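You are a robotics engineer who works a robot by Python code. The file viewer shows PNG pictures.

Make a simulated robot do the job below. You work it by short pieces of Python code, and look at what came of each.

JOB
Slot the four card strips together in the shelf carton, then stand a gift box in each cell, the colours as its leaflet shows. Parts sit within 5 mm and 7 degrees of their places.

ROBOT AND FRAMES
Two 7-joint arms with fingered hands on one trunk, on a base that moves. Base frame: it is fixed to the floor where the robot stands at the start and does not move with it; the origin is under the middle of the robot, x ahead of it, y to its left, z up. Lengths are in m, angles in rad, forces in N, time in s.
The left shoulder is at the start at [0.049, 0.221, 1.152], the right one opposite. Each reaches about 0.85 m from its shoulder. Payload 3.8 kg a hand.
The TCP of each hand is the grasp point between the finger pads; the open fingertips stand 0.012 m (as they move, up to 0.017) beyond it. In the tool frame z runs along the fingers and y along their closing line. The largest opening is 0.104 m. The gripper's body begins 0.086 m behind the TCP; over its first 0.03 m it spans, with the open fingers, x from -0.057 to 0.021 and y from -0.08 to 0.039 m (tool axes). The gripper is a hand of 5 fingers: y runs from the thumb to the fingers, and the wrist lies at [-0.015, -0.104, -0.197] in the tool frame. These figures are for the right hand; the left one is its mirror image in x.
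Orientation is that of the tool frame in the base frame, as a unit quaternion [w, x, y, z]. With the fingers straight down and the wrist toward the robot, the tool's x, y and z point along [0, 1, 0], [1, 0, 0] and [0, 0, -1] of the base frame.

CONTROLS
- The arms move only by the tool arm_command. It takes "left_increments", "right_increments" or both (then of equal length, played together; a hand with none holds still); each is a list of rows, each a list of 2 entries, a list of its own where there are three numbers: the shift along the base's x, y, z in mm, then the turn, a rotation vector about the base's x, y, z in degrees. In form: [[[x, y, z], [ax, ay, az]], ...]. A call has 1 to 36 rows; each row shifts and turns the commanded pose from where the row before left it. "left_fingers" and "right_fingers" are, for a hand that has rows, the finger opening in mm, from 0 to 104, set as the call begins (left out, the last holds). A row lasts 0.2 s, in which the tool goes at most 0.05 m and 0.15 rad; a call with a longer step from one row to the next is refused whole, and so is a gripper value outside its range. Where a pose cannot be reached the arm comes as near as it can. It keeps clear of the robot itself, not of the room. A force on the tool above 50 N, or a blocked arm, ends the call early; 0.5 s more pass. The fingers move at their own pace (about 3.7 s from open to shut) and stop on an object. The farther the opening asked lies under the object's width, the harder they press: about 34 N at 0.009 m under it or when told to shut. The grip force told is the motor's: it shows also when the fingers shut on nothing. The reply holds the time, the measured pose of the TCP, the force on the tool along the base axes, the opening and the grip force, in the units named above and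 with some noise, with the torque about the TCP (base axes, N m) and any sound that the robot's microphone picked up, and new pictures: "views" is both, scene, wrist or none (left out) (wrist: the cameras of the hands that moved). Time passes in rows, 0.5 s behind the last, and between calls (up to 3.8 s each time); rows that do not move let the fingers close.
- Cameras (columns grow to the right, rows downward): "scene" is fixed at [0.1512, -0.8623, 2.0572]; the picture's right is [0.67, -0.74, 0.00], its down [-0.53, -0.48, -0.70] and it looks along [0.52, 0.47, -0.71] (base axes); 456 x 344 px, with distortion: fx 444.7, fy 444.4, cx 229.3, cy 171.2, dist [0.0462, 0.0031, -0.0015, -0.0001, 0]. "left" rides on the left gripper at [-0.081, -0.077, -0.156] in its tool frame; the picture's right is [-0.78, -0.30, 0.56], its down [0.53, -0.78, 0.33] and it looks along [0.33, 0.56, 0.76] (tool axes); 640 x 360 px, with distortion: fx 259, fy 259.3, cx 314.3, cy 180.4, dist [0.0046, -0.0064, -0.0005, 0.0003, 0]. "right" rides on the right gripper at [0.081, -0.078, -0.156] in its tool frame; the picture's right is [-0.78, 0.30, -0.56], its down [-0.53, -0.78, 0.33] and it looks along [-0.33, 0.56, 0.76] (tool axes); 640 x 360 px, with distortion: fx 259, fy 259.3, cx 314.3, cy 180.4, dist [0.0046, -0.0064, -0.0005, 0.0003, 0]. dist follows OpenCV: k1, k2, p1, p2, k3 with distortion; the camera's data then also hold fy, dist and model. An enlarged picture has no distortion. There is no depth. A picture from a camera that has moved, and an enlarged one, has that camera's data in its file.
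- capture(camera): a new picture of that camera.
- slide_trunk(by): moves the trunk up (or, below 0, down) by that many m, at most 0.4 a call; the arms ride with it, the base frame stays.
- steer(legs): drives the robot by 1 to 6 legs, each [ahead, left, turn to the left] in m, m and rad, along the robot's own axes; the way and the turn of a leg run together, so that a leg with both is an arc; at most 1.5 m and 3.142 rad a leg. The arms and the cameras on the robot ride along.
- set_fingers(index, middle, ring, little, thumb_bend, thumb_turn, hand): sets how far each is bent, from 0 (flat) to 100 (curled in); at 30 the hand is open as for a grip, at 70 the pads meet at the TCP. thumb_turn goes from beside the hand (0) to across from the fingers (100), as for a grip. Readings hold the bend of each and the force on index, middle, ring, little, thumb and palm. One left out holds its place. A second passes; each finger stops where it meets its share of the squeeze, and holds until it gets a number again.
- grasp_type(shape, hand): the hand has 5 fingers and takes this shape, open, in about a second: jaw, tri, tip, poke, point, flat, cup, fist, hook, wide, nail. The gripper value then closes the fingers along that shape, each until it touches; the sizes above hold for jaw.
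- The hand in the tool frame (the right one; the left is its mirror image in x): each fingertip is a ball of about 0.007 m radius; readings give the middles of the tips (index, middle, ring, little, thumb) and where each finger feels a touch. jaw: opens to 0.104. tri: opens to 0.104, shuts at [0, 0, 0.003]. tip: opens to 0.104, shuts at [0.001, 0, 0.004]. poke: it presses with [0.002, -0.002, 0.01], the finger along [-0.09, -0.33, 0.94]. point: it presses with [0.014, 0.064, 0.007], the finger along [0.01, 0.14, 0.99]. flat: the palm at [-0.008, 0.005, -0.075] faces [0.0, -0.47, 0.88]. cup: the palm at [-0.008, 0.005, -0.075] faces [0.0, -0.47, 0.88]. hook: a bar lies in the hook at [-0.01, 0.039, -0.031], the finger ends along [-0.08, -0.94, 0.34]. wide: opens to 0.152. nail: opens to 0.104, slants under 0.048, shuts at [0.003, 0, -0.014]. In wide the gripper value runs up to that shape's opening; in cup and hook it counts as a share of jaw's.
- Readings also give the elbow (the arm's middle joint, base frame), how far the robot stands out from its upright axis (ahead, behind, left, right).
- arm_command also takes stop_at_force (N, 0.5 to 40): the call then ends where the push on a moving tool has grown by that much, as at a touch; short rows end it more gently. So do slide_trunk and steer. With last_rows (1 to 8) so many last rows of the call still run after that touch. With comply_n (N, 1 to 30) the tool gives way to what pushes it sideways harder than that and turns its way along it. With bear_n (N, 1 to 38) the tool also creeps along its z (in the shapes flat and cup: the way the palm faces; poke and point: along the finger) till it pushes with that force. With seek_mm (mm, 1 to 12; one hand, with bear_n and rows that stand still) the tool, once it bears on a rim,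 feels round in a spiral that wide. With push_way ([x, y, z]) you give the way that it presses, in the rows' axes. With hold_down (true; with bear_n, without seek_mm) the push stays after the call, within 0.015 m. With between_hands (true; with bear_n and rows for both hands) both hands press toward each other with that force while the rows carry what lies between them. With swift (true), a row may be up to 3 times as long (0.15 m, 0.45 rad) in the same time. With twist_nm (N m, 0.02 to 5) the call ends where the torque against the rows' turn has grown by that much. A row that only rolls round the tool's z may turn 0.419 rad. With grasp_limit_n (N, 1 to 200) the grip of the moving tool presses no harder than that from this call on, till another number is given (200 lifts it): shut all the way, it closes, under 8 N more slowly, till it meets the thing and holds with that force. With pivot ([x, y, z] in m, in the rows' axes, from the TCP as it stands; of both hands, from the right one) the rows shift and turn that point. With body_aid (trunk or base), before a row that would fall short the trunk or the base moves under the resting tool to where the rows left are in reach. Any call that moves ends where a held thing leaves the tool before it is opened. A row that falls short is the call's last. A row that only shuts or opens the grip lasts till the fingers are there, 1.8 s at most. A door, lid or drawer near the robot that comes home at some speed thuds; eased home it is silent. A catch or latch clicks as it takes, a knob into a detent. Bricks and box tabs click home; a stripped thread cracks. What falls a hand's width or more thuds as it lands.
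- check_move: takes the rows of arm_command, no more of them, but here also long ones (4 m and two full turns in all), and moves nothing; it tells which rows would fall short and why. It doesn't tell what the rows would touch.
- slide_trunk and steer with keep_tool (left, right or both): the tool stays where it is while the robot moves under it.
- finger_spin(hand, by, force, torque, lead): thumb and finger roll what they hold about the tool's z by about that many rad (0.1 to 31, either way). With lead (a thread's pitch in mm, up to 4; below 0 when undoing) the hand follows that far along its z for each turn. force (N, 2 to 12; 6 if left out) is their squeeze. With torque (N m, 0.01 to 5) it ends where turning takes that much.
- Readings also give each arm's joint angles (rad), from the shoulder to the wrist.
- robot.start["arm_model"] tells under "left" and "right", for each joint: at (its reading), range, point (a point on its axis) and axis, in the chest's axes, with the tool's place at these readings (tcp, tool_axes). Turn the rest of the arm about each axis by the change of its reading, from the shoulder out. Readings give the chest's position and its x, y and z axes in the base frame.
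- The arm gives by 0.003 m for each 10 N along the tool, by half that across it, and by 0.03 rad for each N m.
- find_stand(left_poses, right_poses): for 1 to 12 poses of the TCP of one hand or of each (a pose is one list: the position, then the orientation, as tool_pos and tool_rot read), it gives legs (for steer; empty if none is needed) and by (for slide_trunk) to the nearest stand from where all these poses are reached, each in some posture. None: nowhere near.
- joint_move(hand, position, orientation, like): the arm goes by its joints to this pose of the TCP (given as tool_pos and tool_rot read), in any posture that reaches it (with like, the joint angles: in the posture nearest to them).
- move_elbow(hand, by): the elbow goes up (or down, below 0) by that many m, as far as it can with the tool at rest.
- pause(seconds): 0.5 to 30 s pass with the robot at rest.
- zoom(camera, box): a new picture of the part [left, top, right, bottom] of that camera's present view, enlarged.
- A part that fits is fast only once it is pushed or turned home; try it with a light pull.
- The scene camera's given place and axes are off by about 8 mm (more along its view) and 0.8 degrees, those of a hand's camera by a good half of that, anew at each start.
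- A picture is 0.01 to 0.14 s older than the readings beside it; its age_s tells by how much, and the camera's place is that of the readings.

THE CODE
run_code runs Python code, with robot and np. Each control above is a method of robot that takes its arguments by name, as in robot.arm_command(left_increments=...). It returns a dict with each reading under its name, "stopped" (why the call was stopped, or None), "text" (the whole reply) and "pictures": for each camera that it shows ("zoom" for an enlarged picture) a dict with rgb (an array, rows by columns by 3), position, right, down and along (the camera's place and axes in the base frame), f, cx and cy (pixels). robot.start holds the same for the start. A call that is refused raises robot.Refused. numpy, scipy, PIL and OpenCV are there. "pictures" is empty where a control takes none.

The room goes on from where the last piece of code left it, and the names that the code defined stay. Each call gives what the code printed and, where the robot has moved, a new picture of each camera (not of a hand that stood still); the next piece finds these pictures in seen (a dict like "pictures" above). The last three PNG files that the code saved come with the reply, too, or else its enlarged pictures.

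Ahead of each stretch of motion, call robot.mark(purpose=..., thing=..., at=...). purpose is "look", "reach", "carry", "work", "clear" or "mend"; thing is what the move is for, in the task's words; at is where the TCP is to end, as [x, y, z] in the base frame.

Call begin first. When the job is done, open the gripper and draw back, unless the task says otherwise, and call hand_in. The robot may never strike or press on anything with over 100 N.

Request:
begin()

```text
The code runs in /workdir/runs/start0.
time_s: 0.0
left_tool_pos: [0.5486, -0.0247, 1.0865]
left_tool_rot: [0.001, 0.707, 0.707, 0.0]
left_ft_force: [-0.2, 0.1, -0.3]
left_moment: [0.03, 0.02, 0.01]
left_width: 0.1035
left_grasp_force: 0.0
left_shape: jaw
left_bend: [30.0, 30.0, 30.0, 30.0, 30.0, 97.0]
left_finger forces: [0.0, 0.0, 0.0, 0.1, 0.0, 0.1]
left_fingertips: [[-0.0057, 0.0577, 0.0035], [0.0113, 0.0588, 0.004], [0.0277, 0.0601, -0.0008], [0.0434, 0.0568, -0.0188], [0.0006, -0.0591, 0.0018]]
left_joint angles: [1.274, -0.052, -0.646, 1.588, 0.278, -2.005, 0.723]
left_elbow: [0.323, 0.1824, 1.0528]
right_tool_pos: [0.3562, -0.4778, 1.085]
right_tool_rot: [0.001, 0.708, 0.707, -0.001]
right_ft_force: [0.2, 0.2, -0.1]
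right_moment: [0.01, 0.05, -0.01]
right_width: 0.1037
right_grasp_force: 0.1
right_shape: jaw
right_bend: [30.0, 30.0, 30.0, 30.0, 30.0, 97.0]
right_finger forces: [0.1, 0.0, 0.0, 0.0, 0.1, 0.0]
right_fingertips: [[0.0056, 0.058, 0.0027], [-0.0111, 0.058, 0.0038], [-0.0276, 0.0593, 0.0003], [-0.0422, 0.0566, -0.0194], [0.0, -0.0592, 0.0026]]
right_joint angles: [0.058, 1.016, 0.949, 2.091, 1.276, -1.887, 0.054]
right_elbow: [0.0577, -0.4797, 1.0193]
trunk travel left (down, up): [-0.23, 0.227]
robot x, y, heading: [-0.0007, -0.0012, 0.003]
stands out: [0.626, 0.381, 0.349, 0.543]
chest position: [0.0094, 0.0003, 1.1568]
chest axes: [[0.9908, 0.0, -0.1356], [0.0, 1.0, 0.0001], [0.1356, -0.0001, 0.9908]]
at 0 s; pictures: scene, right, left
```

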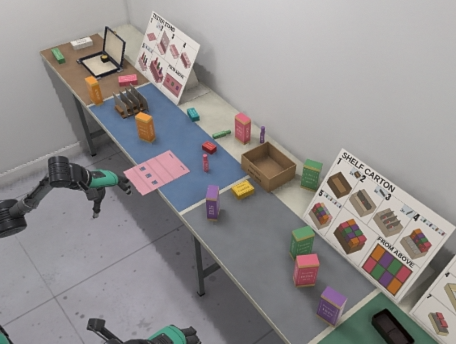

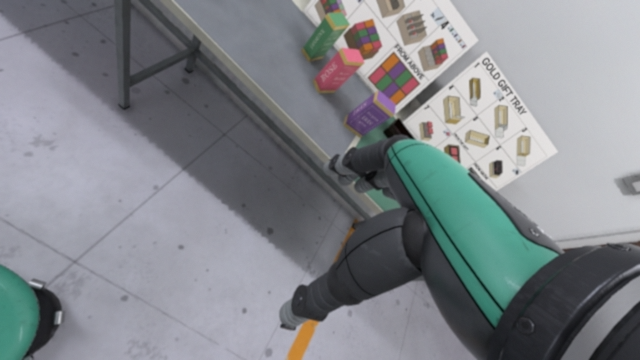

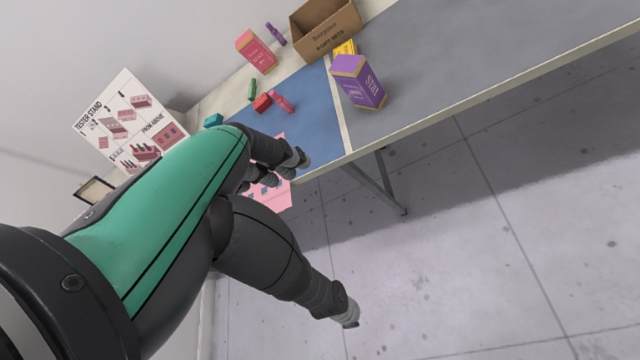

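```python
from PIL import Image
import json
print(robot.start.keys())
print(robot.start['arm_model'])
for k,v in robot.start['pictures'].items():
    print(k,{a:b for a,b in v.items() if a!='rgb'})
def zoom(cam,box,name=None):
    r=robot.zoom(camera=cam,box=box)
    p=r['pictures']['zoom']
    if name: Image.fromarray(p['rgb']).save(name)
    return p
z1=zoom('scene',[300,140,440,310],'a.png')
z2=zoom('scene',[80,60,180,150],'b.png')
z3=zoom('scene',[220,110,330,205],'c.png')
print({a:b for a,b in z1.items() if a!='rgb'}, z1['rgb'].shape)
```

```text
dict_keys(['stopped', 'text', 'time_s', 'left_tool_pos', 'left_tool_rot', 'left_ft_force', 'left_moment', 'left_width', 'left_grasp_force', 'left_shape', 'left_bend', 'left_finger forces', 'left_fingertips', 'left_joint angles', 'left_elbow', 'right_tool_pos', 'right_tool_rot', 'right_ft_force', 'right_moment', 'right_width', 'right_grasp_force', 'right_shape', 'right_bend', 'right_finger forces', 'right_fingertips', 'right_joint angles', 'right_elbow', 'trunk travel left (down, up)', 'robot x, y, heading', 'stands out', 'chest position', 'chest axes', 'pictures', 'arm_model'])
{'left': {'at': [1.27444, -0.05149, -0.64542, 1.58877, 0.27733, -2.00591, 0.72257], 'range': [[-1.15192, 2.96706], [-0.40143, 2.56563], [-2.56563, 2.56563], [0.03491, 2.51327], [-2.86234, 2.86234], [-2.00713, 2.00713], [-3.00197, 3.00197]], 'point': [[0.0397, 0.1522, 0.0002], [0.0397, 0.2213, 0.0002], [0.1234, 0.2167, -0.0253], [0.3247, 0.1884, -0.062], [0.3726, 0.1236, 0.0114], [0.4141, -0.0101, 0.185], [0.4529, -0.0101, 0.146]], 'axis': [[0.0, -1.0, 0.0001], [0.2918, 0.0001, 0.9565], [-0.9552, 0.0516, 0.2915], [-0.215, -0.7978, -0.5632], [-0.1863, 0.5996, -0.7783], [-0.4692, -0.7503, -0.4657], [-0.7042, -0.0003, 0.71]], 'slides': [False, False, False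, False, False, False, False], 'tcp': [0.5443, -0.025, 0.0037], 'tool_axes': [[-0.0004, 1.0, 0.0], [0.9908, 0.0004, 0.1352], [0.1352, 0.0001, -0.9908]]}, 'right': {'at': [0.05777, 1.01648, 0.94876, 2.09073, 1.27549, -1.88653, 0.05376], 'range': [[-1.15192, 2.96706], [-0.40143, 2.56563], [-2.56563, 2.56563], [0.03491, 2.51327], [-2.86234, 2.86234], [-2.00713, 2.00713], [-3.00197, 3.00197]], 'point': [[0.0397, -0.1519, 0.0003], [0.0397, -0.2209, 0.0003], [0.0424, -0.2954, -0.0458], [0.0646, -0.4819, -0.1318], [0.1211, -0.5046, -0.0413], [0.2226, -0.4932, 0.157], [0.2613, -0.4932, 0.118]], 'axis': [[0.0, -1.0, 0.0001], [-0.9983, 0.0, -0.058], [0.0305, -0.8503, -0.5254], [-0.8401, -0.3066, 0.4475], [0.4549, 0.0513, 0.8891], [0.0382, -0.9985, 0.038], [0.7045, 0.0, -0.7097]], 'slides': [False, False, False, False, False, False, False], 'tcp': [0.3528, -0.4782, -0.0243], 'tool_axes': [[-0.0001, 1.0, -0.0002], [0.9908, 0.0001, 0.1355], [0.1355, -0.0001, -0.9908]]}}
scene {'position': array([ 0.1512, -0.8623,  2.0572]), 'right': array([ 0.673 , -0.7396,  0.    ]), 'down': array([-0.5278, -0.4802, -0.7006]), 'along': array([ 0.5182,  0.4715, -0.7136]), 'f': 444.7, 'cx': 229.3, 'cy': 171.2, 'fy': 444.4, 'dist': array([ 0.0462,  0.0031, -0.0015, -0.0001,  0.    ]), 'model': 'radial', 'age_s': 0.033}
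right {'position': array([ 0.2785, -0.3973,  1.2405]), 'right': array([ 0.2963, -0.7761,  0.5565]), 'down': array([-0.7765, -0.5351, -0.3327]), 'along': array([ 0.556 , -0.3335, -0.7613]), 'f': 259.0, 'cx': 314.3, 'cy': 180.4, 'fy': 259.3, 'dist': array([ 0.0046, -0.0064, -0.0005,  0.0003,  0.    ]), 'model': 'radial', 'age_s': 0.022}
left {'position': array([ 0.4726, -0.1061,  1.2422]), 'right': array([-0.295 , -0.7756, -0.5582]), 'down': array([-0.7774,  0.5345, -0.3318]), 'along': array([ 0.5556,  0.336 , -0.7606]), 'f': 259.0, 'cx': 314.3, 'cy': 180.4, 'fy': 259.3, 'dist': array([ 0.0046, -0.0064, -0.0005,  0.0003,  0.    ]), 'model': 'radial', 'age_s': 0.045}
{'position': array([ 0.1512, -0.8623,  2.0572]), 'right': array([ 0.673 , -0.7396,  0.    ]), 'down': array([-0.5278, -0.4802, -0.7006]), 'along': array([ 0.5182,  0.4715, -0.7136]), 'f': 910.5, 'cx': -11.6, 'cy': 63.6, 'age_s': 0.033} (347, 456, 3)
at 0 s; pictures: a.png, b.png, c.png
```

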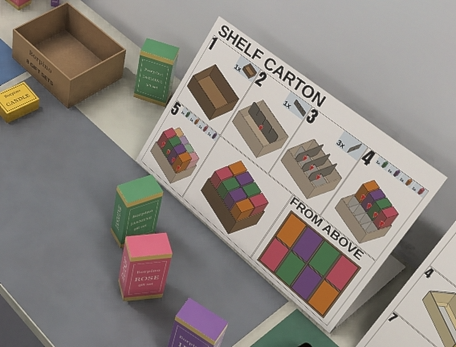

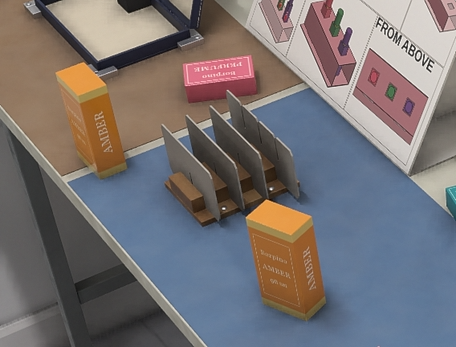

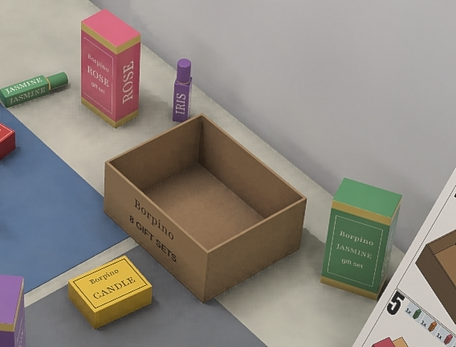

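```python
def up(p,name,s=2):
    im=Image.fromarray(p['rgb']); im.resize((im.width*s,im.height*s),Image.LANCZOS).save(name)
up(zoom('scene',[320,160,390,215]),'a.png')
up(zoom('scene',[365,195,440,255]),'b.png')
up(zoom('scene',[350,232,426,302]),'c.png')
```

```text
at 0 s; pictures: a.png, b.png, c.png
```

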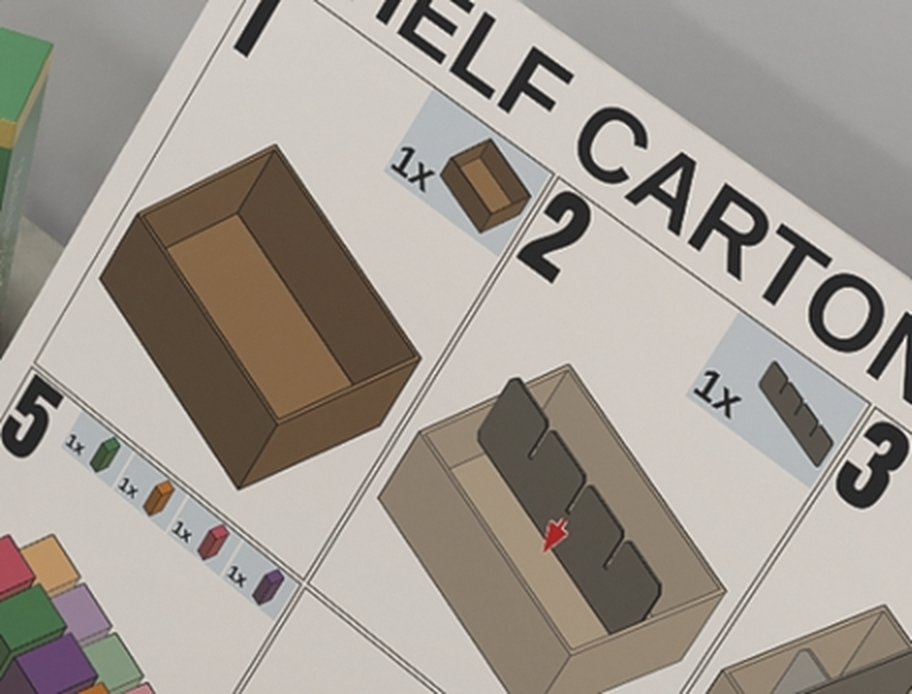

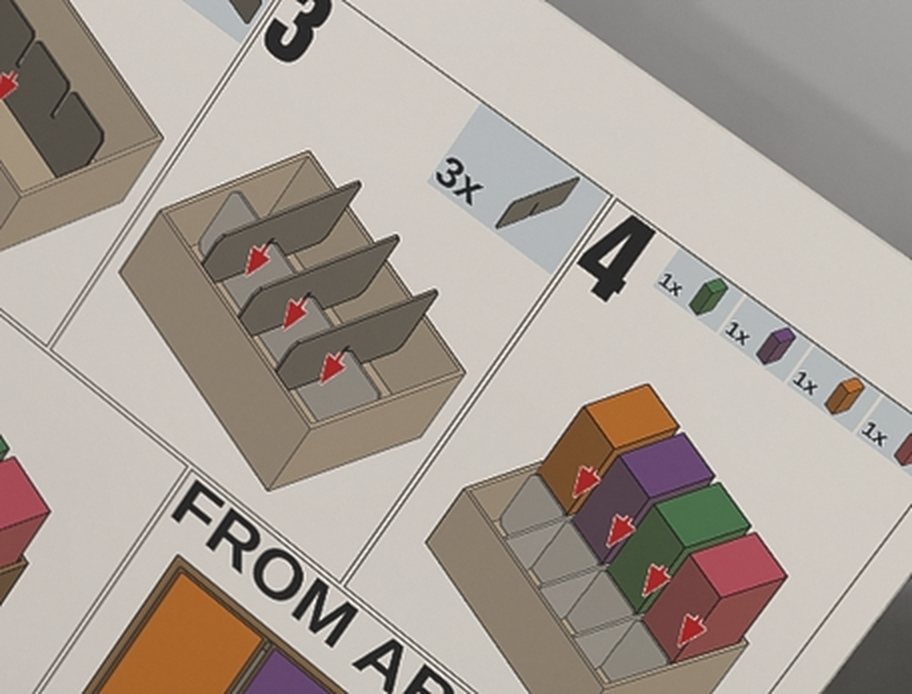

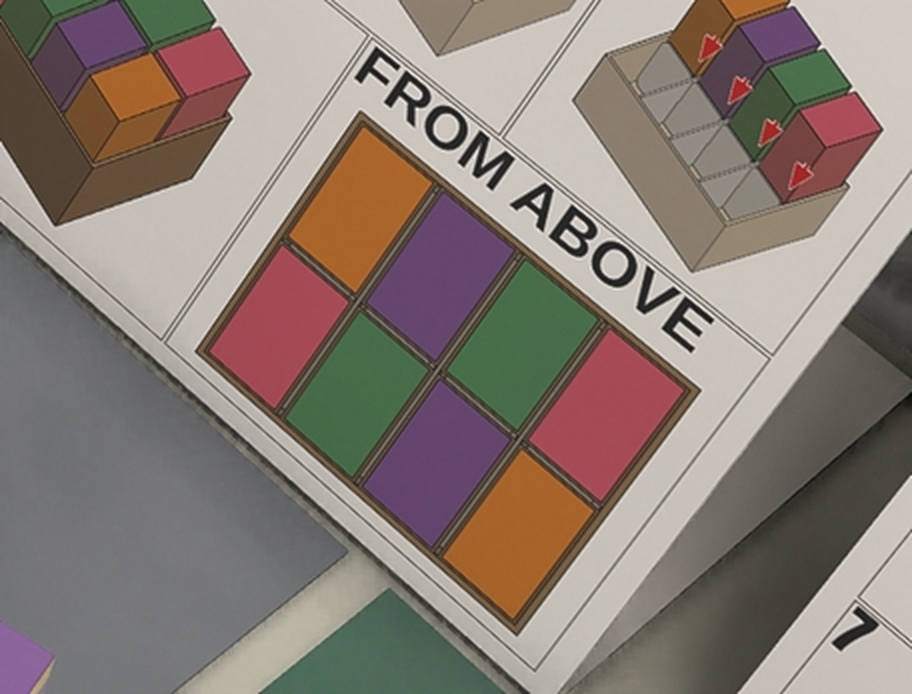

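```python
up(zoom('scene',[300,192,376,262]),'a.png')
zr=zoom('scene',[103,78,163,123]);up(zr,'b.png')
zc=zoom('scene',[232,137,308,195]);up(zc,'c.png')
```

```text
at 0 s; pictures: a.png, b.png, c.png
```

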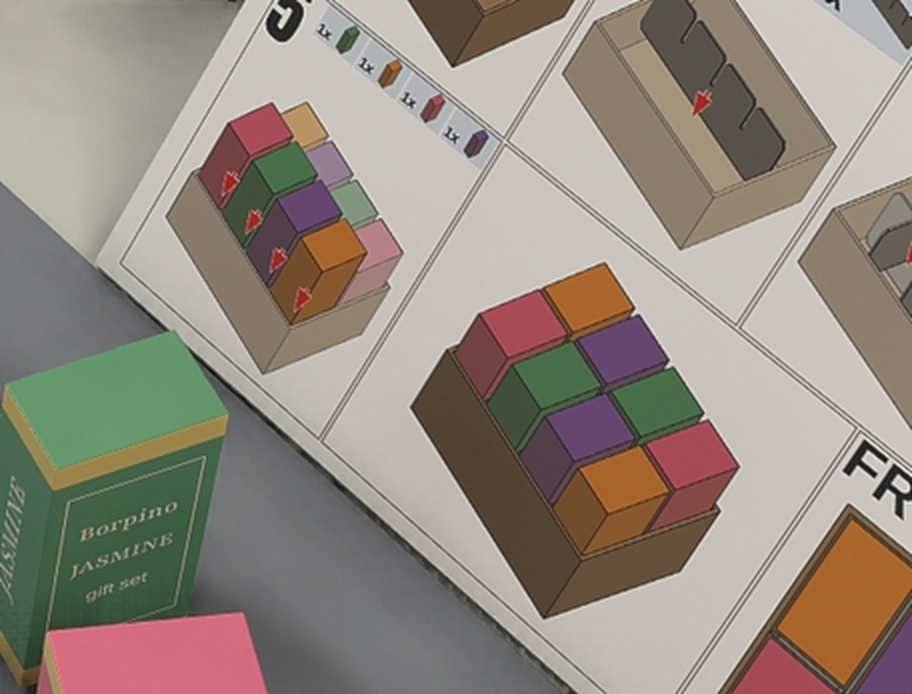

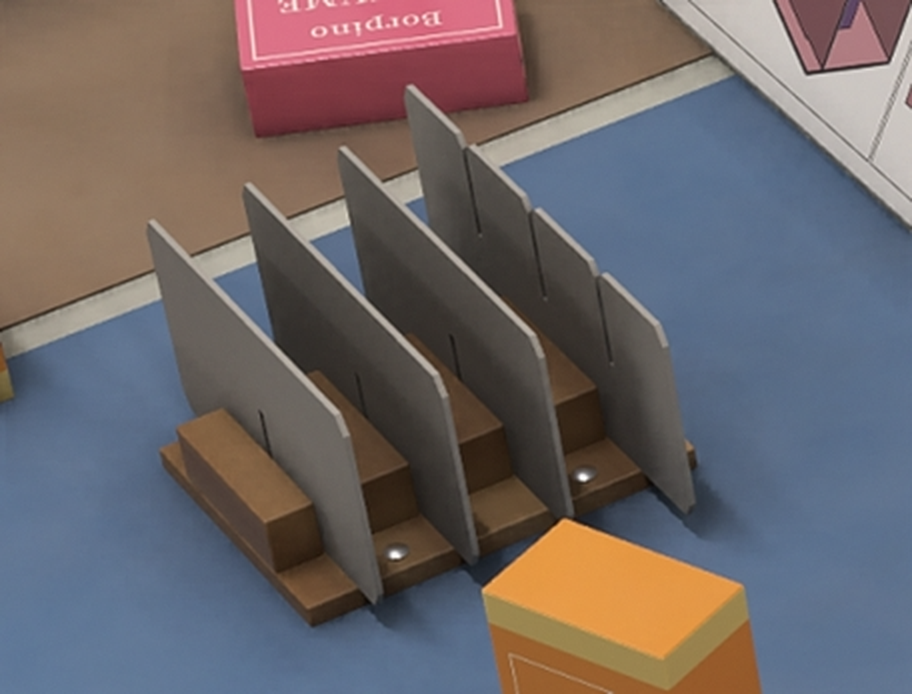

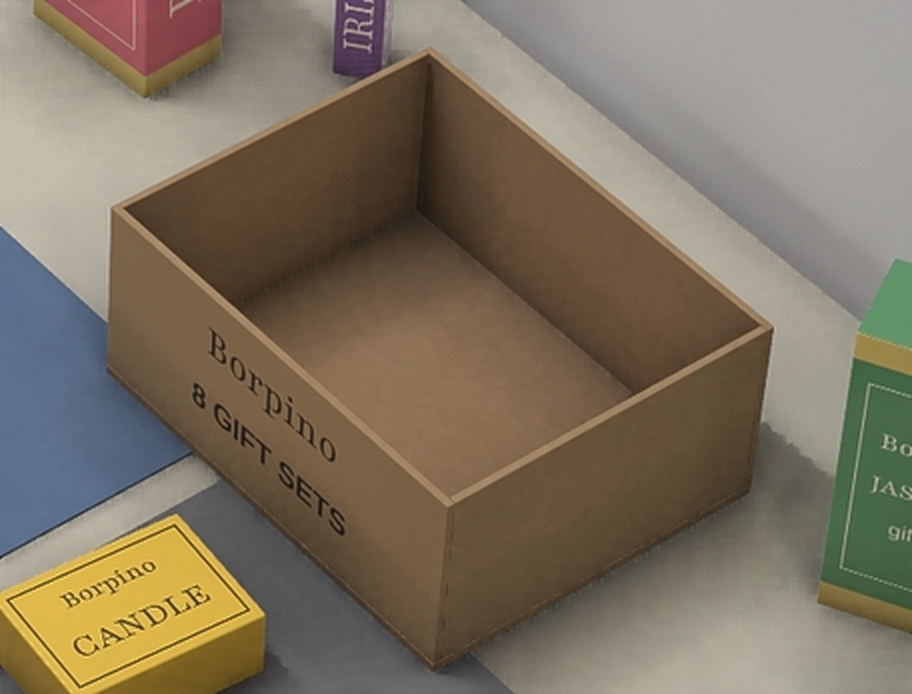

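```python
import pickle,cv2
Z={}
def Zm(key,cam,box,name=None,s=2):
    p=robot.zoom(camera=cam,box=box)['pictures']['zoom']; Z[key]=p
    if name: up(p,name,s)
    return p
Z['rack']=zr;Z['cart']=zc
p=Zm('l_cart','left',[270,0,430,120],'a.png')
print({a:b for a,b in p.items() if a!='rgb'}, p['rgb'].shape)
p=Zm('r_box','right',[260,0,460,145],'b.png')
print({a:b for a,b in p.items() if a!='rgb'}, p['rgb'].shape)
p=Zm('s_box','scene',[260,220,390,330],'c.png')
```

```text
{'position': array([ 0.4726, -0.1061,  1.2422]), 'right': array([-0.295 , -0.7756, -0.5582]), 'down': array([-0.7774,  0.5345, -0.3318]), 'along': array([ 0.5556,  0.336 , -0.7606]), 'f': 775.7, 'cx': 213.1, 'cy': 538.6, 'age_s': 0.045} (358, 640, 3)
{'position': array([ 0.2785, -0.3973,  1.2405]), 'right': array([ 0.2963, -0.7761,  0.5565]), 'down': array([-0.7765, -0.5351, -0.3327]), 'along': array([ 0.556 , -0.3335, -0.7613]), 'f': 641.6, 'cx': 206.9, 'cy': 445.7, 'age_s': 0.022} (358, 640, 3)
at 0 s; pictures: a.png, b.png, c.png
```

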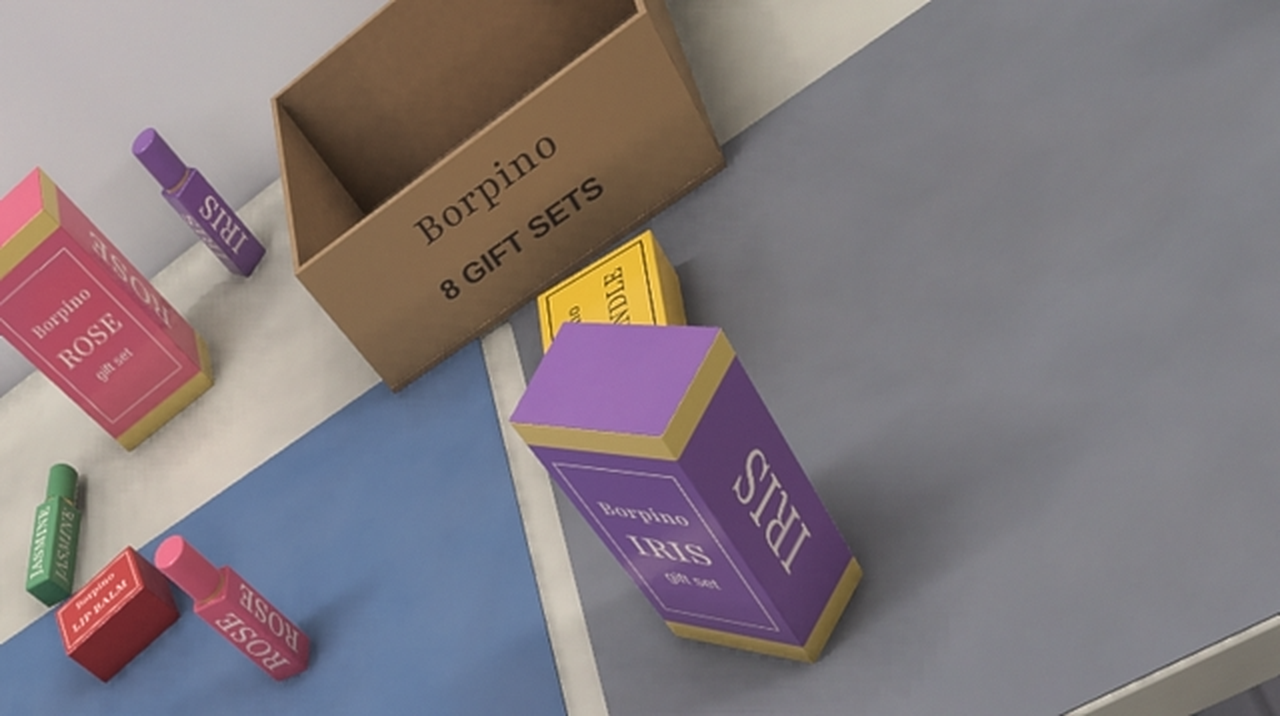

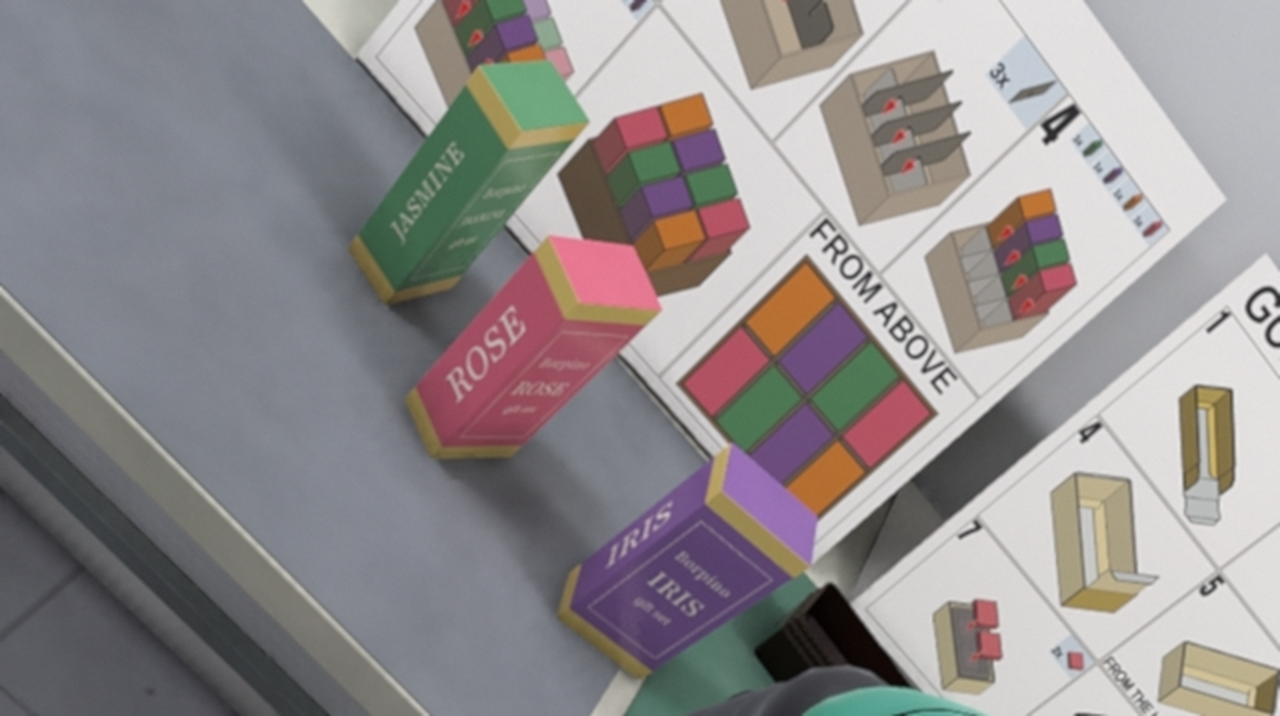

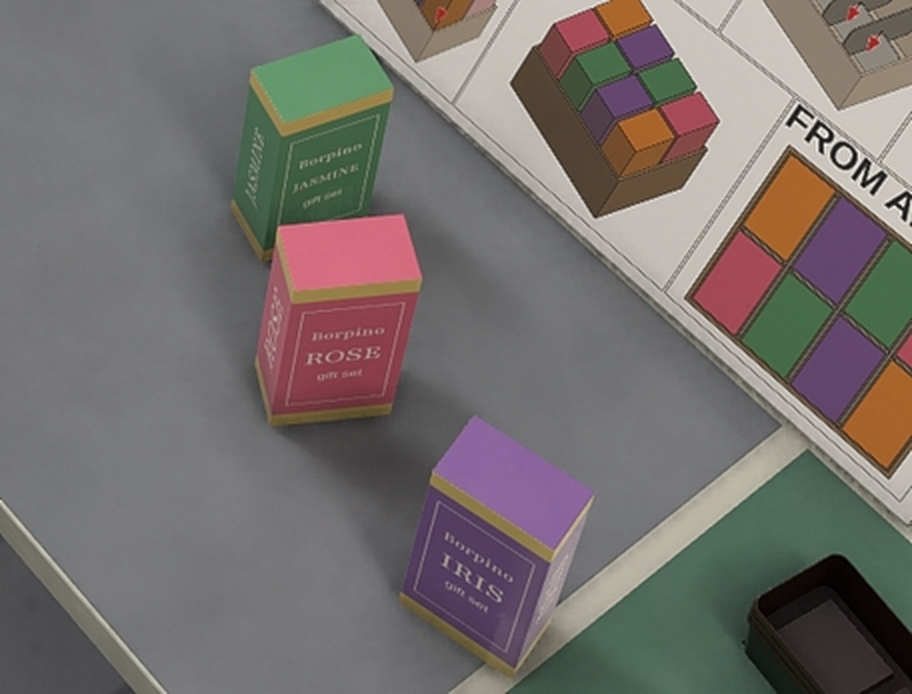

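```python
np.set_printoptions(precision=4,suppress=True,linewidth=160)
def ray(p,uv,s=2):
    u=(uv[0]+.5)/s-.5; v=(uv[1]+.5)/s-.5
    if 'dist' in p and p.get('dist') is not None:
        K=np.array([[p['f'],0,p['cx']],[0,p.get('fy',p['f']),p['cy']],[0,0,1]])
        x,y=cv2.undistortPoints(np.array([[[u,v]]],float),K,np.array(p['dist'],float))[0,0]
    else:
        x=(u-p['cx'])/p['f'];y=(v-p['cy'])/p['f']
    d=x*np.array(p['right'])+y*np.array(p['down'])+np.array(p['along'])
    return np.array(p['position'],float),d/np.linalg.norm(d)
def proj(p,X,s=2):
    X=np.atleast_2d(X)-p['position']
    x=X@p['right']/(X@p['along']);y=X@p['down']/(X@p['along'])
    if 'dist' in p and p.get('dist') is not None:
        k1,k2,p1,p2,k3=p['dist'];r2=x*x+y*y;g=1+k1*r2+k2*r2*r2
        x,y=x*g+2*p1*x*y+p2*(r2+2*x*x),y*g+p1*(r2+2*y*y)+2*p2*x*y
    return (np.stack([x*p['f']+p['cx'],y*p.get('fy',p['f'])+p['cy']],1)+.5)*s-.5
def tri(*rays):
    A=np.zeros((3,3));b=np.zeros(3)
    for o,d in rays:
        M=np.eye(3)-np.outer(d,d);A+=M;b+=M@o
    X=np.linalg.solve(A,b)
    return X,np.array([np.linalg.norm(np.cross(X-o,d)) for o,d in rays])
def onz(p,uv,z,s=2):
    o,d=ray(p,uv,s);return o+d*(z-o[2])/d[2]
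for a,b in [((112,209),(296,273)),((449,505),(646,9)),((429,48),(272,97)),((107,372),(394,392)),((436,671),(724,167))]:
    print(tri(ray(Z['cart'],a),ray(Z['l_cart'],b)))
for a,b in [((250,69),(479,66)),((279,124),(520,132)),((393,88),(588,121)),((359,34),(548,60)),((277,226),(548,237)),((291,291),(580,305)),((422,279),(662,308)),((404,214),(631,245)),((273,426),(435,459)),((431,472),(722,487)),((474,416),(732,444)),((594,494),(817,517)),((554,549),(811,566)),((400,601),(558,617)),((513,677),(640,679))]:
    print(tri(ray(Z['s_box'],a),ray(Z['r_box'],b)))
p=Zm('s_iris','scene',[180,170,260,230],'a.png')
p=Zm('s_amb','scene',[70,68,170,148],'b.png')
p=Zm('s_back','scene',[215,105,335,197],'c.png')
```

```text
(array([ 1.125 , -0.0334,  0.8699]), array([0.0154, 0.0154]))
(array([ 1.0995, -0.1992,  0.8646]), array([0.0133, 0.0133]))
(array([ 1.2559, -0.0608,  0.8698]), array([0.0148, 0.0148]))
(array([ 1.1292, -0.031 ,  0.7907]), array([0.0159, 0.0159]))
(array([ 1.1043, -0.1979,  0.7829]), array([0.0139, 0.0139]))
(array([ 0.9204, -0.4241,  0.9221]), array([0.0117, 0.0117]))
(array([ 0.9035, -0.4553,  0.9218]), array([0.0114, 0.0114]))
(array([ 0.9611, -0.483 ,  0.9205]), array([0.0123, 0.0123]))
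(array([ 0.9767, -0.4509,  0.9208]), array([0.0122, 0.0122]))
(array([ 0.8568, -0.4897,  0.9191]), array([0.011, 0.011]))
(array([ 0.832 , -0.5167,  0.9195]), array([0.0108, 0.0108]))
(array([ 0.8804, -0.5573,  0.919 ]), array([0.0122, 0.0122]))
(array([ 0.9046, -0.53  ,  0.9188]), array([0.0121, 0.0121]))
(array([ 0.837 , -0.5196,  0.7957]), array([0.012, 0.012]))
(array([ 0.8008, -0.6183,  0.918 ]), array([0.0119, 0.0119]))
(array([ 0.8367, -0.6174,  0.9176]), array([0.011, 0.011]))
(array([ 0.841 , -0.6785,  0.9173]), array([0.0115, 0.0115]))
(array([ 0.806 , -0.6807,  0.9169]), array([0.0105, 0.0105]))
(array([ 0.8051, -0.6209,  0.7919]), array([0.0116, 0.0116]))
(array([ 0.8095, -0.6827,  0.7914]), array([0.0112, 0.0112]))
at 0 s; pictures: a.png, b.png, c.png
```

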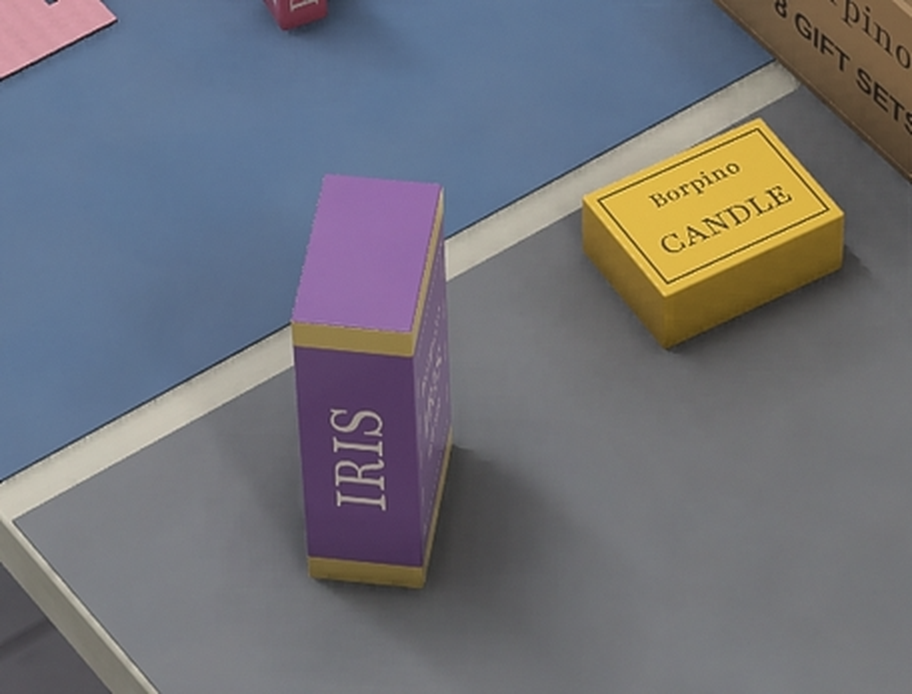

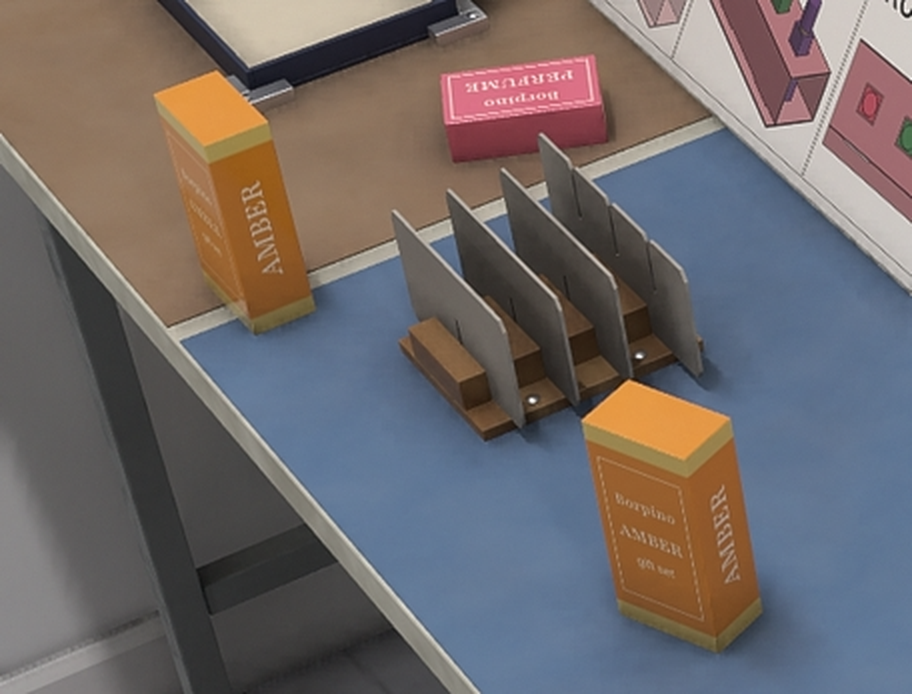

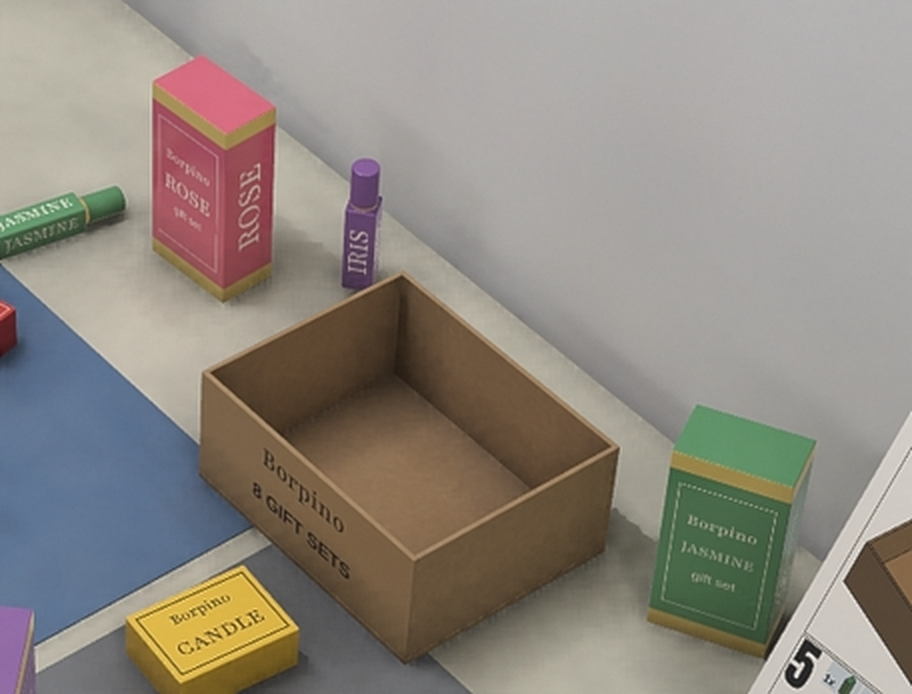

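```python
S=robot.start['pictures']['scene']
zt=0.79
print('edge',[onz(S,uv,zt,1) for uv in [(41,52),(85,107),(178,212),(289,343),(129,24),(288,150)]])
for k,uvs,z in [('cart',[(112,209),(449,505),(773,326),(429,48)],0.87),('cart',[(107,372),(436,671),(749,493)],0.79),
  ('rack',[(151,221),(338,408),(248,184),(436,370),(343,147),(531,328),(411,86),(657,322)],0.875),
  ('rack',[(162,465),(312,626),(697,462)],0.79),
  ('s_amb',[(155,94),(205,147),(267,123),(216,71),(583,420),(685,460),(733,421),(630,380)],0.917),
  ('s_iris',[(324,175),(293,321),(413,331),(443,184)],0.917),
  ('s_back',[(153,82),(225,135),(275,109),(202,55),(673,450),(794,487),(816,440),(697,405)],0.917),
  ('s_box',[(250,69),(279,124),(393,88),(359,34),(277,226),(291,291),(422,279),(404,214),(431,472),(554,549),(594,494),(474,416)],0.917)]:
    print(k,z);print(np.array([onz(Z[k],uv,z) for uv in uvs]))
for c in ['left','right']:
    p=robot.start['pictures'][c]
    print(c,[onz(p,uv,0,1) for uv in ([(404,213)] if c=='left' else [(124,107),(191,71),(55,320),(0,265)])])
up(S,'a.png',3)
p=Zm('s_lh','scene',[40,140,150,225],'b.png')
p=Zm('s_leg','scene',[150,190,330,344],'c.png')
```

```text
edge [array([1.0541, 1.3156, 0.79  ]), array([0.9301, 0.7473, 0.79  ]), array([ 0.7901, -0.0271,  0.79  ]), array([ 0.6735, -0.6195,  0.79  ]), array([1.5685, 1.2195, 0.79  ]), array([ 1.3287, -0.123 ,  0.79  ])]
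cart 0.87
[[ 1.1118 -0.0508  0.87  ]
 [ 1.0819 -0.2146  0.87  ]
 [ 1.2124 -0.2417  0.87  ]
 [ 1.2423 -0.0776  0.87  ]]
cart 0.79
[[ 1.1154 -0.0474  0.79  ]
 [ 1.0849 -0.2135  0.79  ]
 [ 1.2152 -0.2405  0.79  ]]
rack 0.875
[[1.0256 0.6395 0.875 ]
 [1.0057 0.5269 0.875 ]
 [1.0565 0.6333 0.875 ]
 [1.036  0.5203 0.875 ]
 [1.0873 0.6274 0.875 ]
 [1.0673 0.5157 0.875 ]
 [1.1211 0.6373 0.875 ]
 [1.0937 0.491  0.875 ]]
rack 0.79
[[1.0134 0.6437 0.79  ]
 [0.9954 0.5485 0.79  ]
 [1.1235 0.5249 0.79  ]]
s_amb 0.917
[[0.9743 0.7607 0.917 ]
 [0.9635 0.7019 0.917 ]
 [0.9976 0.6961 0.917 ]
 [1.0082 0.7549 0.917 ]
 [0.9513 0.3854 0.917 ]
 [0.9643 0.3272 0.917 ]
 [0.9983 0.3327 0.917 ]
 [0.9858 0.3926 0.917 ]]
s_iris 0.917
[[ 0.8805 -0.1002  0.917 ]
 [ 0.8319 -0.1346  0.917 ]
 [ 0.8531 -0.1637  0.917 ]
 [ 0.9023 -0.1297  0.917 ]]
s_back 0.917
[[ 1.2284  0.0881  0.917 ]
 [ 1.2206  0.0297  0.917 ]
 [ 1.2552  0.0242  0.917 ]
 [ 1.264   0.084   0.917 ]
 [ 1.1859 -0.2868  0.917 ]
 [ 1.2043 -0.3443  0.917 ]
 [ 1.2382 -0.334   0.917 ]
 [ 1.2195 -0.2771  0.917 ]]
s_box 0.917
[[ 0.917  -0.4341  0.917 ]
 [ 0.8995 -0.4648  0.917 ]
 [ 0.9555 -0.4939  0.917 ]
 [ 0.9719 -0.4618  0.917 ]
 [ 0.8506 -0.4995  0.917 ]
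 [ 0.8258 -0.5258  0.917 ]
 [ 0.8727 -0.5676  0.917 ]
 [ 0.8972 -0.5406  0.917 ]
 [ 0.7918 -0.6275  0.917 ]
 [ 0.7969 -0.6883  0.917 ]
 [ 0.8314 -0.6871  0.917 ]
 [ 0.8283 -0.6261  0.917 ]]
left [array([0.9165, 0.0621, 0.    ])]
right [array([0.9215, 0.05  , 0.    ]), array([ 1.3178, -0.0316,  0.    ]), array([ 0.1433, -0.2665,  0.    ]), array([ 0.2274, -0.0447,  0.    ])]
at 0 s; pictures: a.png, b.png, c.png
```

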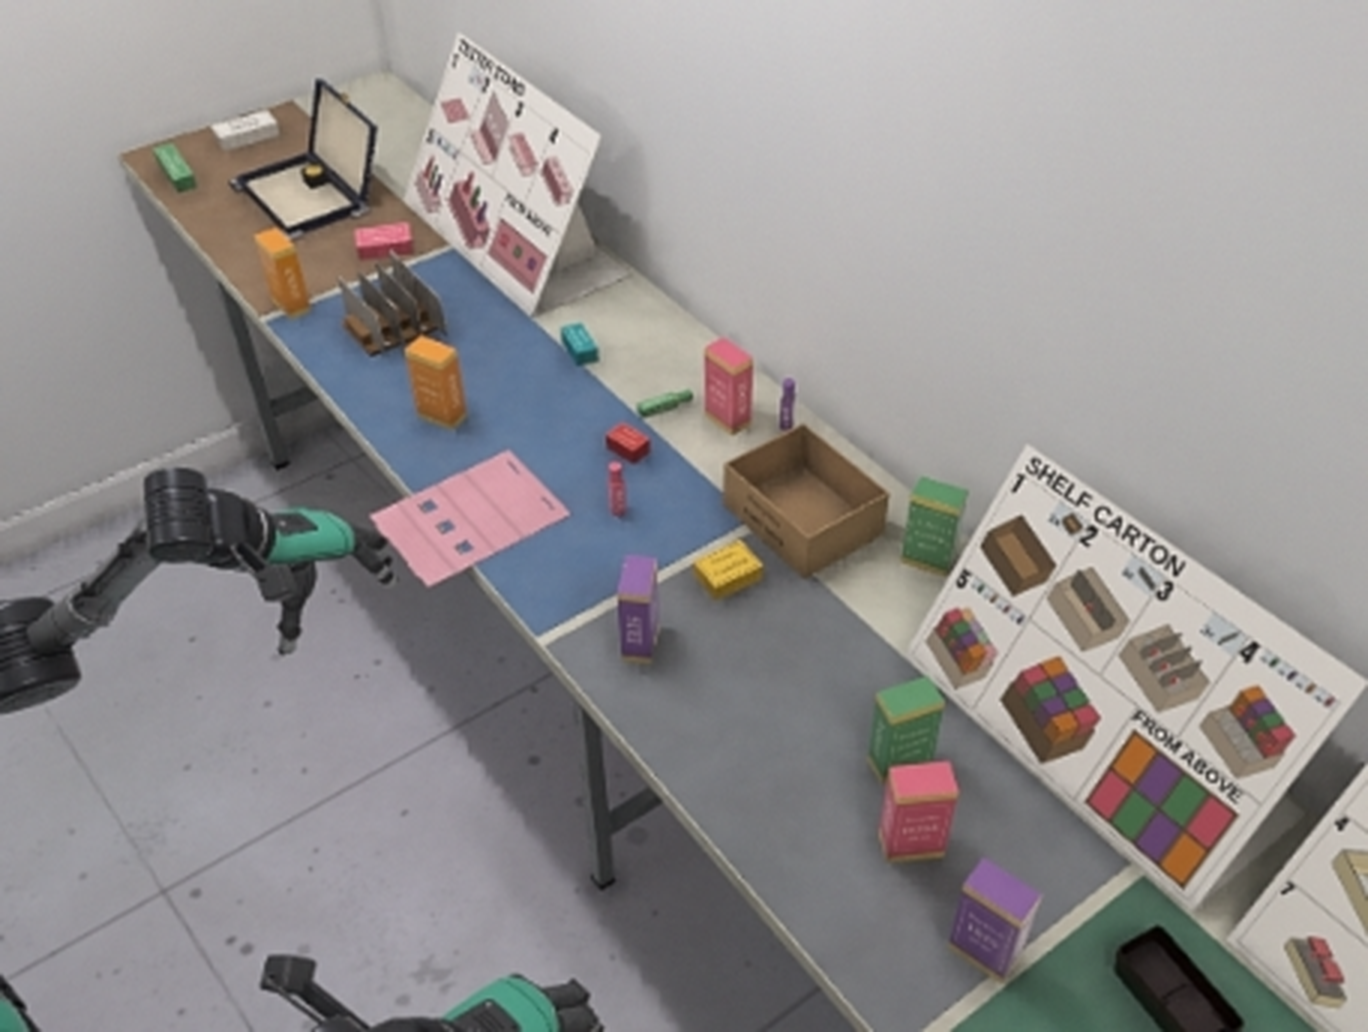

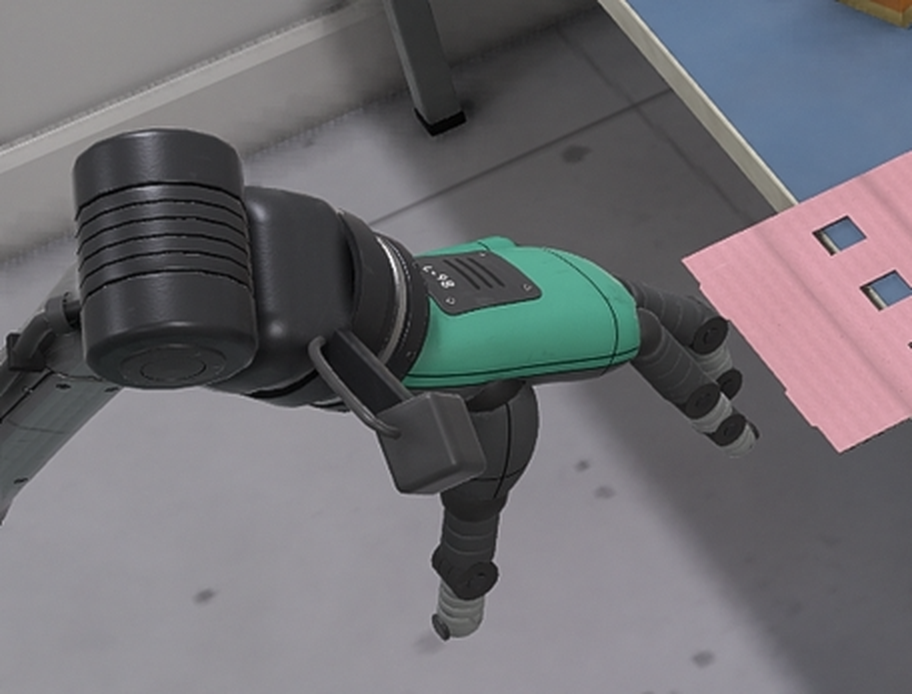

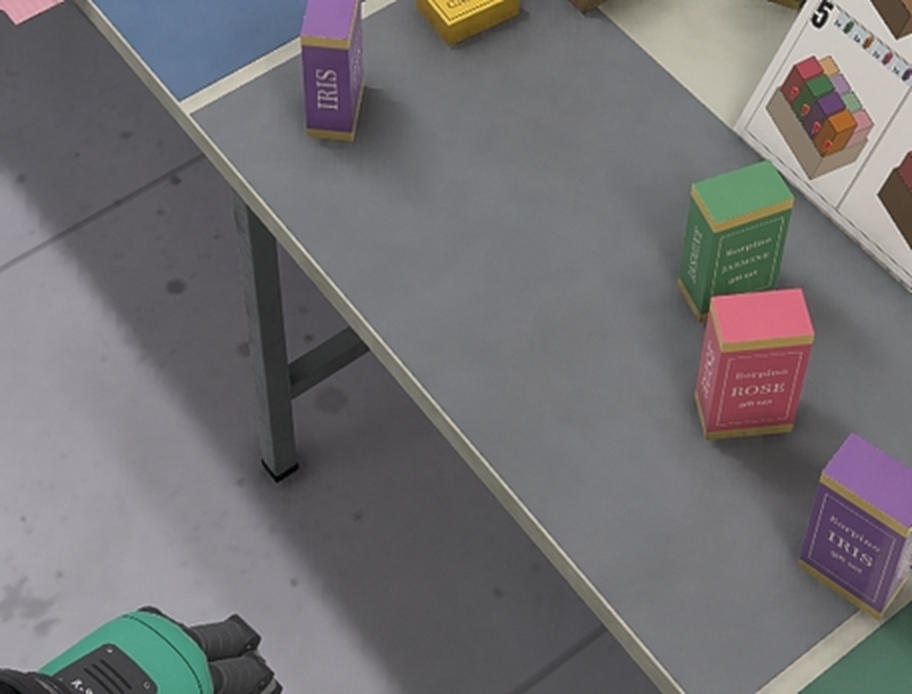

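```python
from scipy.spatial.transform import Rotation as Rot
from scipy.optimize import least_squares
TH=np.radians(-11.0)
def Rz(t): return Rot.from_rotvec([0,0,t]).as_matrix()
def W(a,b,z): return Rz(TH)@np.array([a,b,z],float)
def AB(X): return np.asarray(X)@Rz(TH)
R0=np.array([[0,1,0],[1,0,0],[0,0,-1.]]).T
def q2R(q): return Rot.from_quat([q[1],q[2],q[3],q[0]]).as_matrix()
def R2q(R):
    x,y,z,w=Rot.from_matrix(R).as_quat();return [w,x,y,z]
def Rt(yaw,ty=0,tx=0):
    return Rz(TH+np.radians(yaw))@R0@Rot.from_euler('y',ty,degrees=True).as_matrix()@Rot.from_euler('x',tx,degrees=True).as_matrix()
def pose(X,R): return [float(v) for v in list(X)+R2q(R)]
tests={
 'Lcross':dict(left_poses=[pose(W(1.17,0.12,0.86),Rt(-90))]),
 'Rlong':dict(right_poses=[pose(W(1.17,0.02,0.86),Rt(0))]),
 'both':dict(left_poses=[pose(W(1.17,0.12,0.86),Rt(-90)),pose(W(0.92,0.76,0.86),Rt(0))],right_poses=[pose(W(1.17,0.02,0.86),Rt(0))]),
 'rack':dict(left_poses=[pose(W(0.95,0.76,0.86),Rt(0))],right_poses=[pose(W(0.98,0.72,0.86),Rt(0))]),
 'far':dict(right_poses=[pose(W(1.3,0.02,0.9),Rt(0))]),
 'far2':dict(right_poses=[pose(W(1.4,0.02,0.9),Rt(0))],left_poses=[pose(W(1.4,0.4,0.9),Rt(0))]),
 'far3':dict(right_poses=[pose(W(1.3,0.02,0.9),Rt(0))],left_poses=[pose(W(1.3,0.4,0.9),Rt(0))]),
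}
for k,v in tests.items():
    r=robot.find_stand(**v);print(k,{a:b for a,b in r.items() if a not in('pictures',)})
```

```text
Lcross {'stopped': None, 'text': 'legs: [[0.6, -0.075, 0.0], [0.0, 0.0, -0.262]]\nby: -0.1', 'legs': [[0.6, -0.075, 0.0], [0.0, 0.0, -0.262]], 'by': -0.1}
Rlong {'stopped': None, 'text': 'legs: [[0.525, 0.0, 0.0]]\nby: 0.0', 'legs': [[0.525, 0.0, 0.0]], 'by': 0.0}
both {'stopped': None, 'text': 'legs: [[0.6, -0.075, 0.0]]\nby: -0.1', 'legs': [[0.6, -0.075, 0.0]], 'by': -0.1}
rack {'stopped': None, 'text': 'legs: [[0.6, 0.45, 0.0]]\nby: 0.0', 'legs': [[0.6, 0.45, 0.0]], 'by': 0.0}
far {'stopped': None, 'text': 'legs: [[0.6, -0.075, 0.0]]\nby: -0.1', 'legs': [[0.6, -0.075, 0.0]], 'by': -0.1}
far2 {'stopped': None, 'text': 'legs: None\nby: None', 'legs': None, 'by': None}
far3 {'stopped': None, 'text': 'legs: [[0.6, -0.075, 0.0]]\nby: -0.1', 'legs': [[0.6, -0.075, 0.0]], 'by': -0.1}
at 0 s; pictures: scene
```

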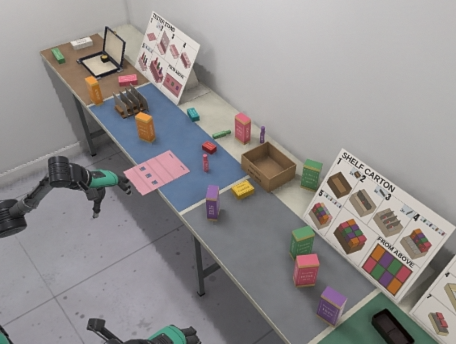

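```python
BOX0={'amberL':(0.986,0.728,79.5),'amberM':(0.975,0.359,102),'irisN':(0.867,-0.132,35),'roseB':(1.242,0.056,82),'jasB':(1.212,-0.310,108),
 'jasR':(0.936,-0.464,-27),'roseR':(0.862,-0.533,-41.5),'irisR':(0.812,-0.657,94)}
SH=[]  # shots: dict(key,cam,p)
def shot(key,cam,X,half=None,zoomf=6,name=None,s=2,full=None):
    f=full if full is not None else robot.capture(camera=cam)['pictures'][cam]
    H,Wd=f['rgb'].shape[:2]
    u,v=proj(f,X,1)[0]
    w=Wd/zoomf/2;h=H/zoomf/2
    u=np.clip(u,w,Wd-w);v=np.clip(v,h,H-h)
    p=robot.zoom(camera=cam,box=[float(u-w),float(v-h),float(u+w),float(v+h)])['pictures']['zoom']
    p['cam']=cam;Z[key]=p
    if name: up(p,name,s)
    return p
for k,(x,y,_) in BOX0.items(): shot('s0_'+k,'scene',[x,y,0.853],full=S)
shot('s0_cart','scene',[1.162,-0.146,0.83],full=S)
shot('s0_rack','scene',[1.06,0.57,0.83],full=S)
print(Z['s0_rack']['f'])
L0=robot.capture(camera='left');R0c=robot.capture(camera='right')
print(L0['text'])
for i in range(3):
    c=robot.capture(camera='left');print(c['pictures']['left']['position'],c['pictures']['left']['along'],c.get('left_tool_pos'))
Lp=L0['pictures']['left'];Rp=R0c['pictures']['right']
shot('l0_irisN','left',[0.88,-0.115,0.855],zoomf=4,full=Lp,name='a.png')
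shot('l0_cart','left',[1.13,-0.115,0.83],zoomf=5,full=Lp)
shot('l0_roseB','left',[1.255,0.075,0.855],zoomf=6,full=Lp)
shot('r0_box','right',[0.87,-0.545,0.855],zoomf=2.7,full=Rp)
Zm('l0_f','left',[230,130,400,340],'b.png')
Zm('r0_f','right',[240,130,410,340],'c.png')
print(AB(np.array([onz(S,uv,0.79,3) for uv in [(371,517),(427,586)]])))
```

```text
2683.3
taken
[ 0.4726 -0.1061  1.2422] [ 0.5556  0.336  -0.7606] None
[ 0.4726 -0.1061  1.2422] [ 0.5556  0.336  -0.7606] None
[ 0.4726 -0.1061  1.2422] [ 0.5556  0.336  -0.7606] None
[[0.716  0.4279 0.79  ]
 [0.7158 0.276  0.79  ]]
at 0 s; pictures: a.png, b.png, c.png
```

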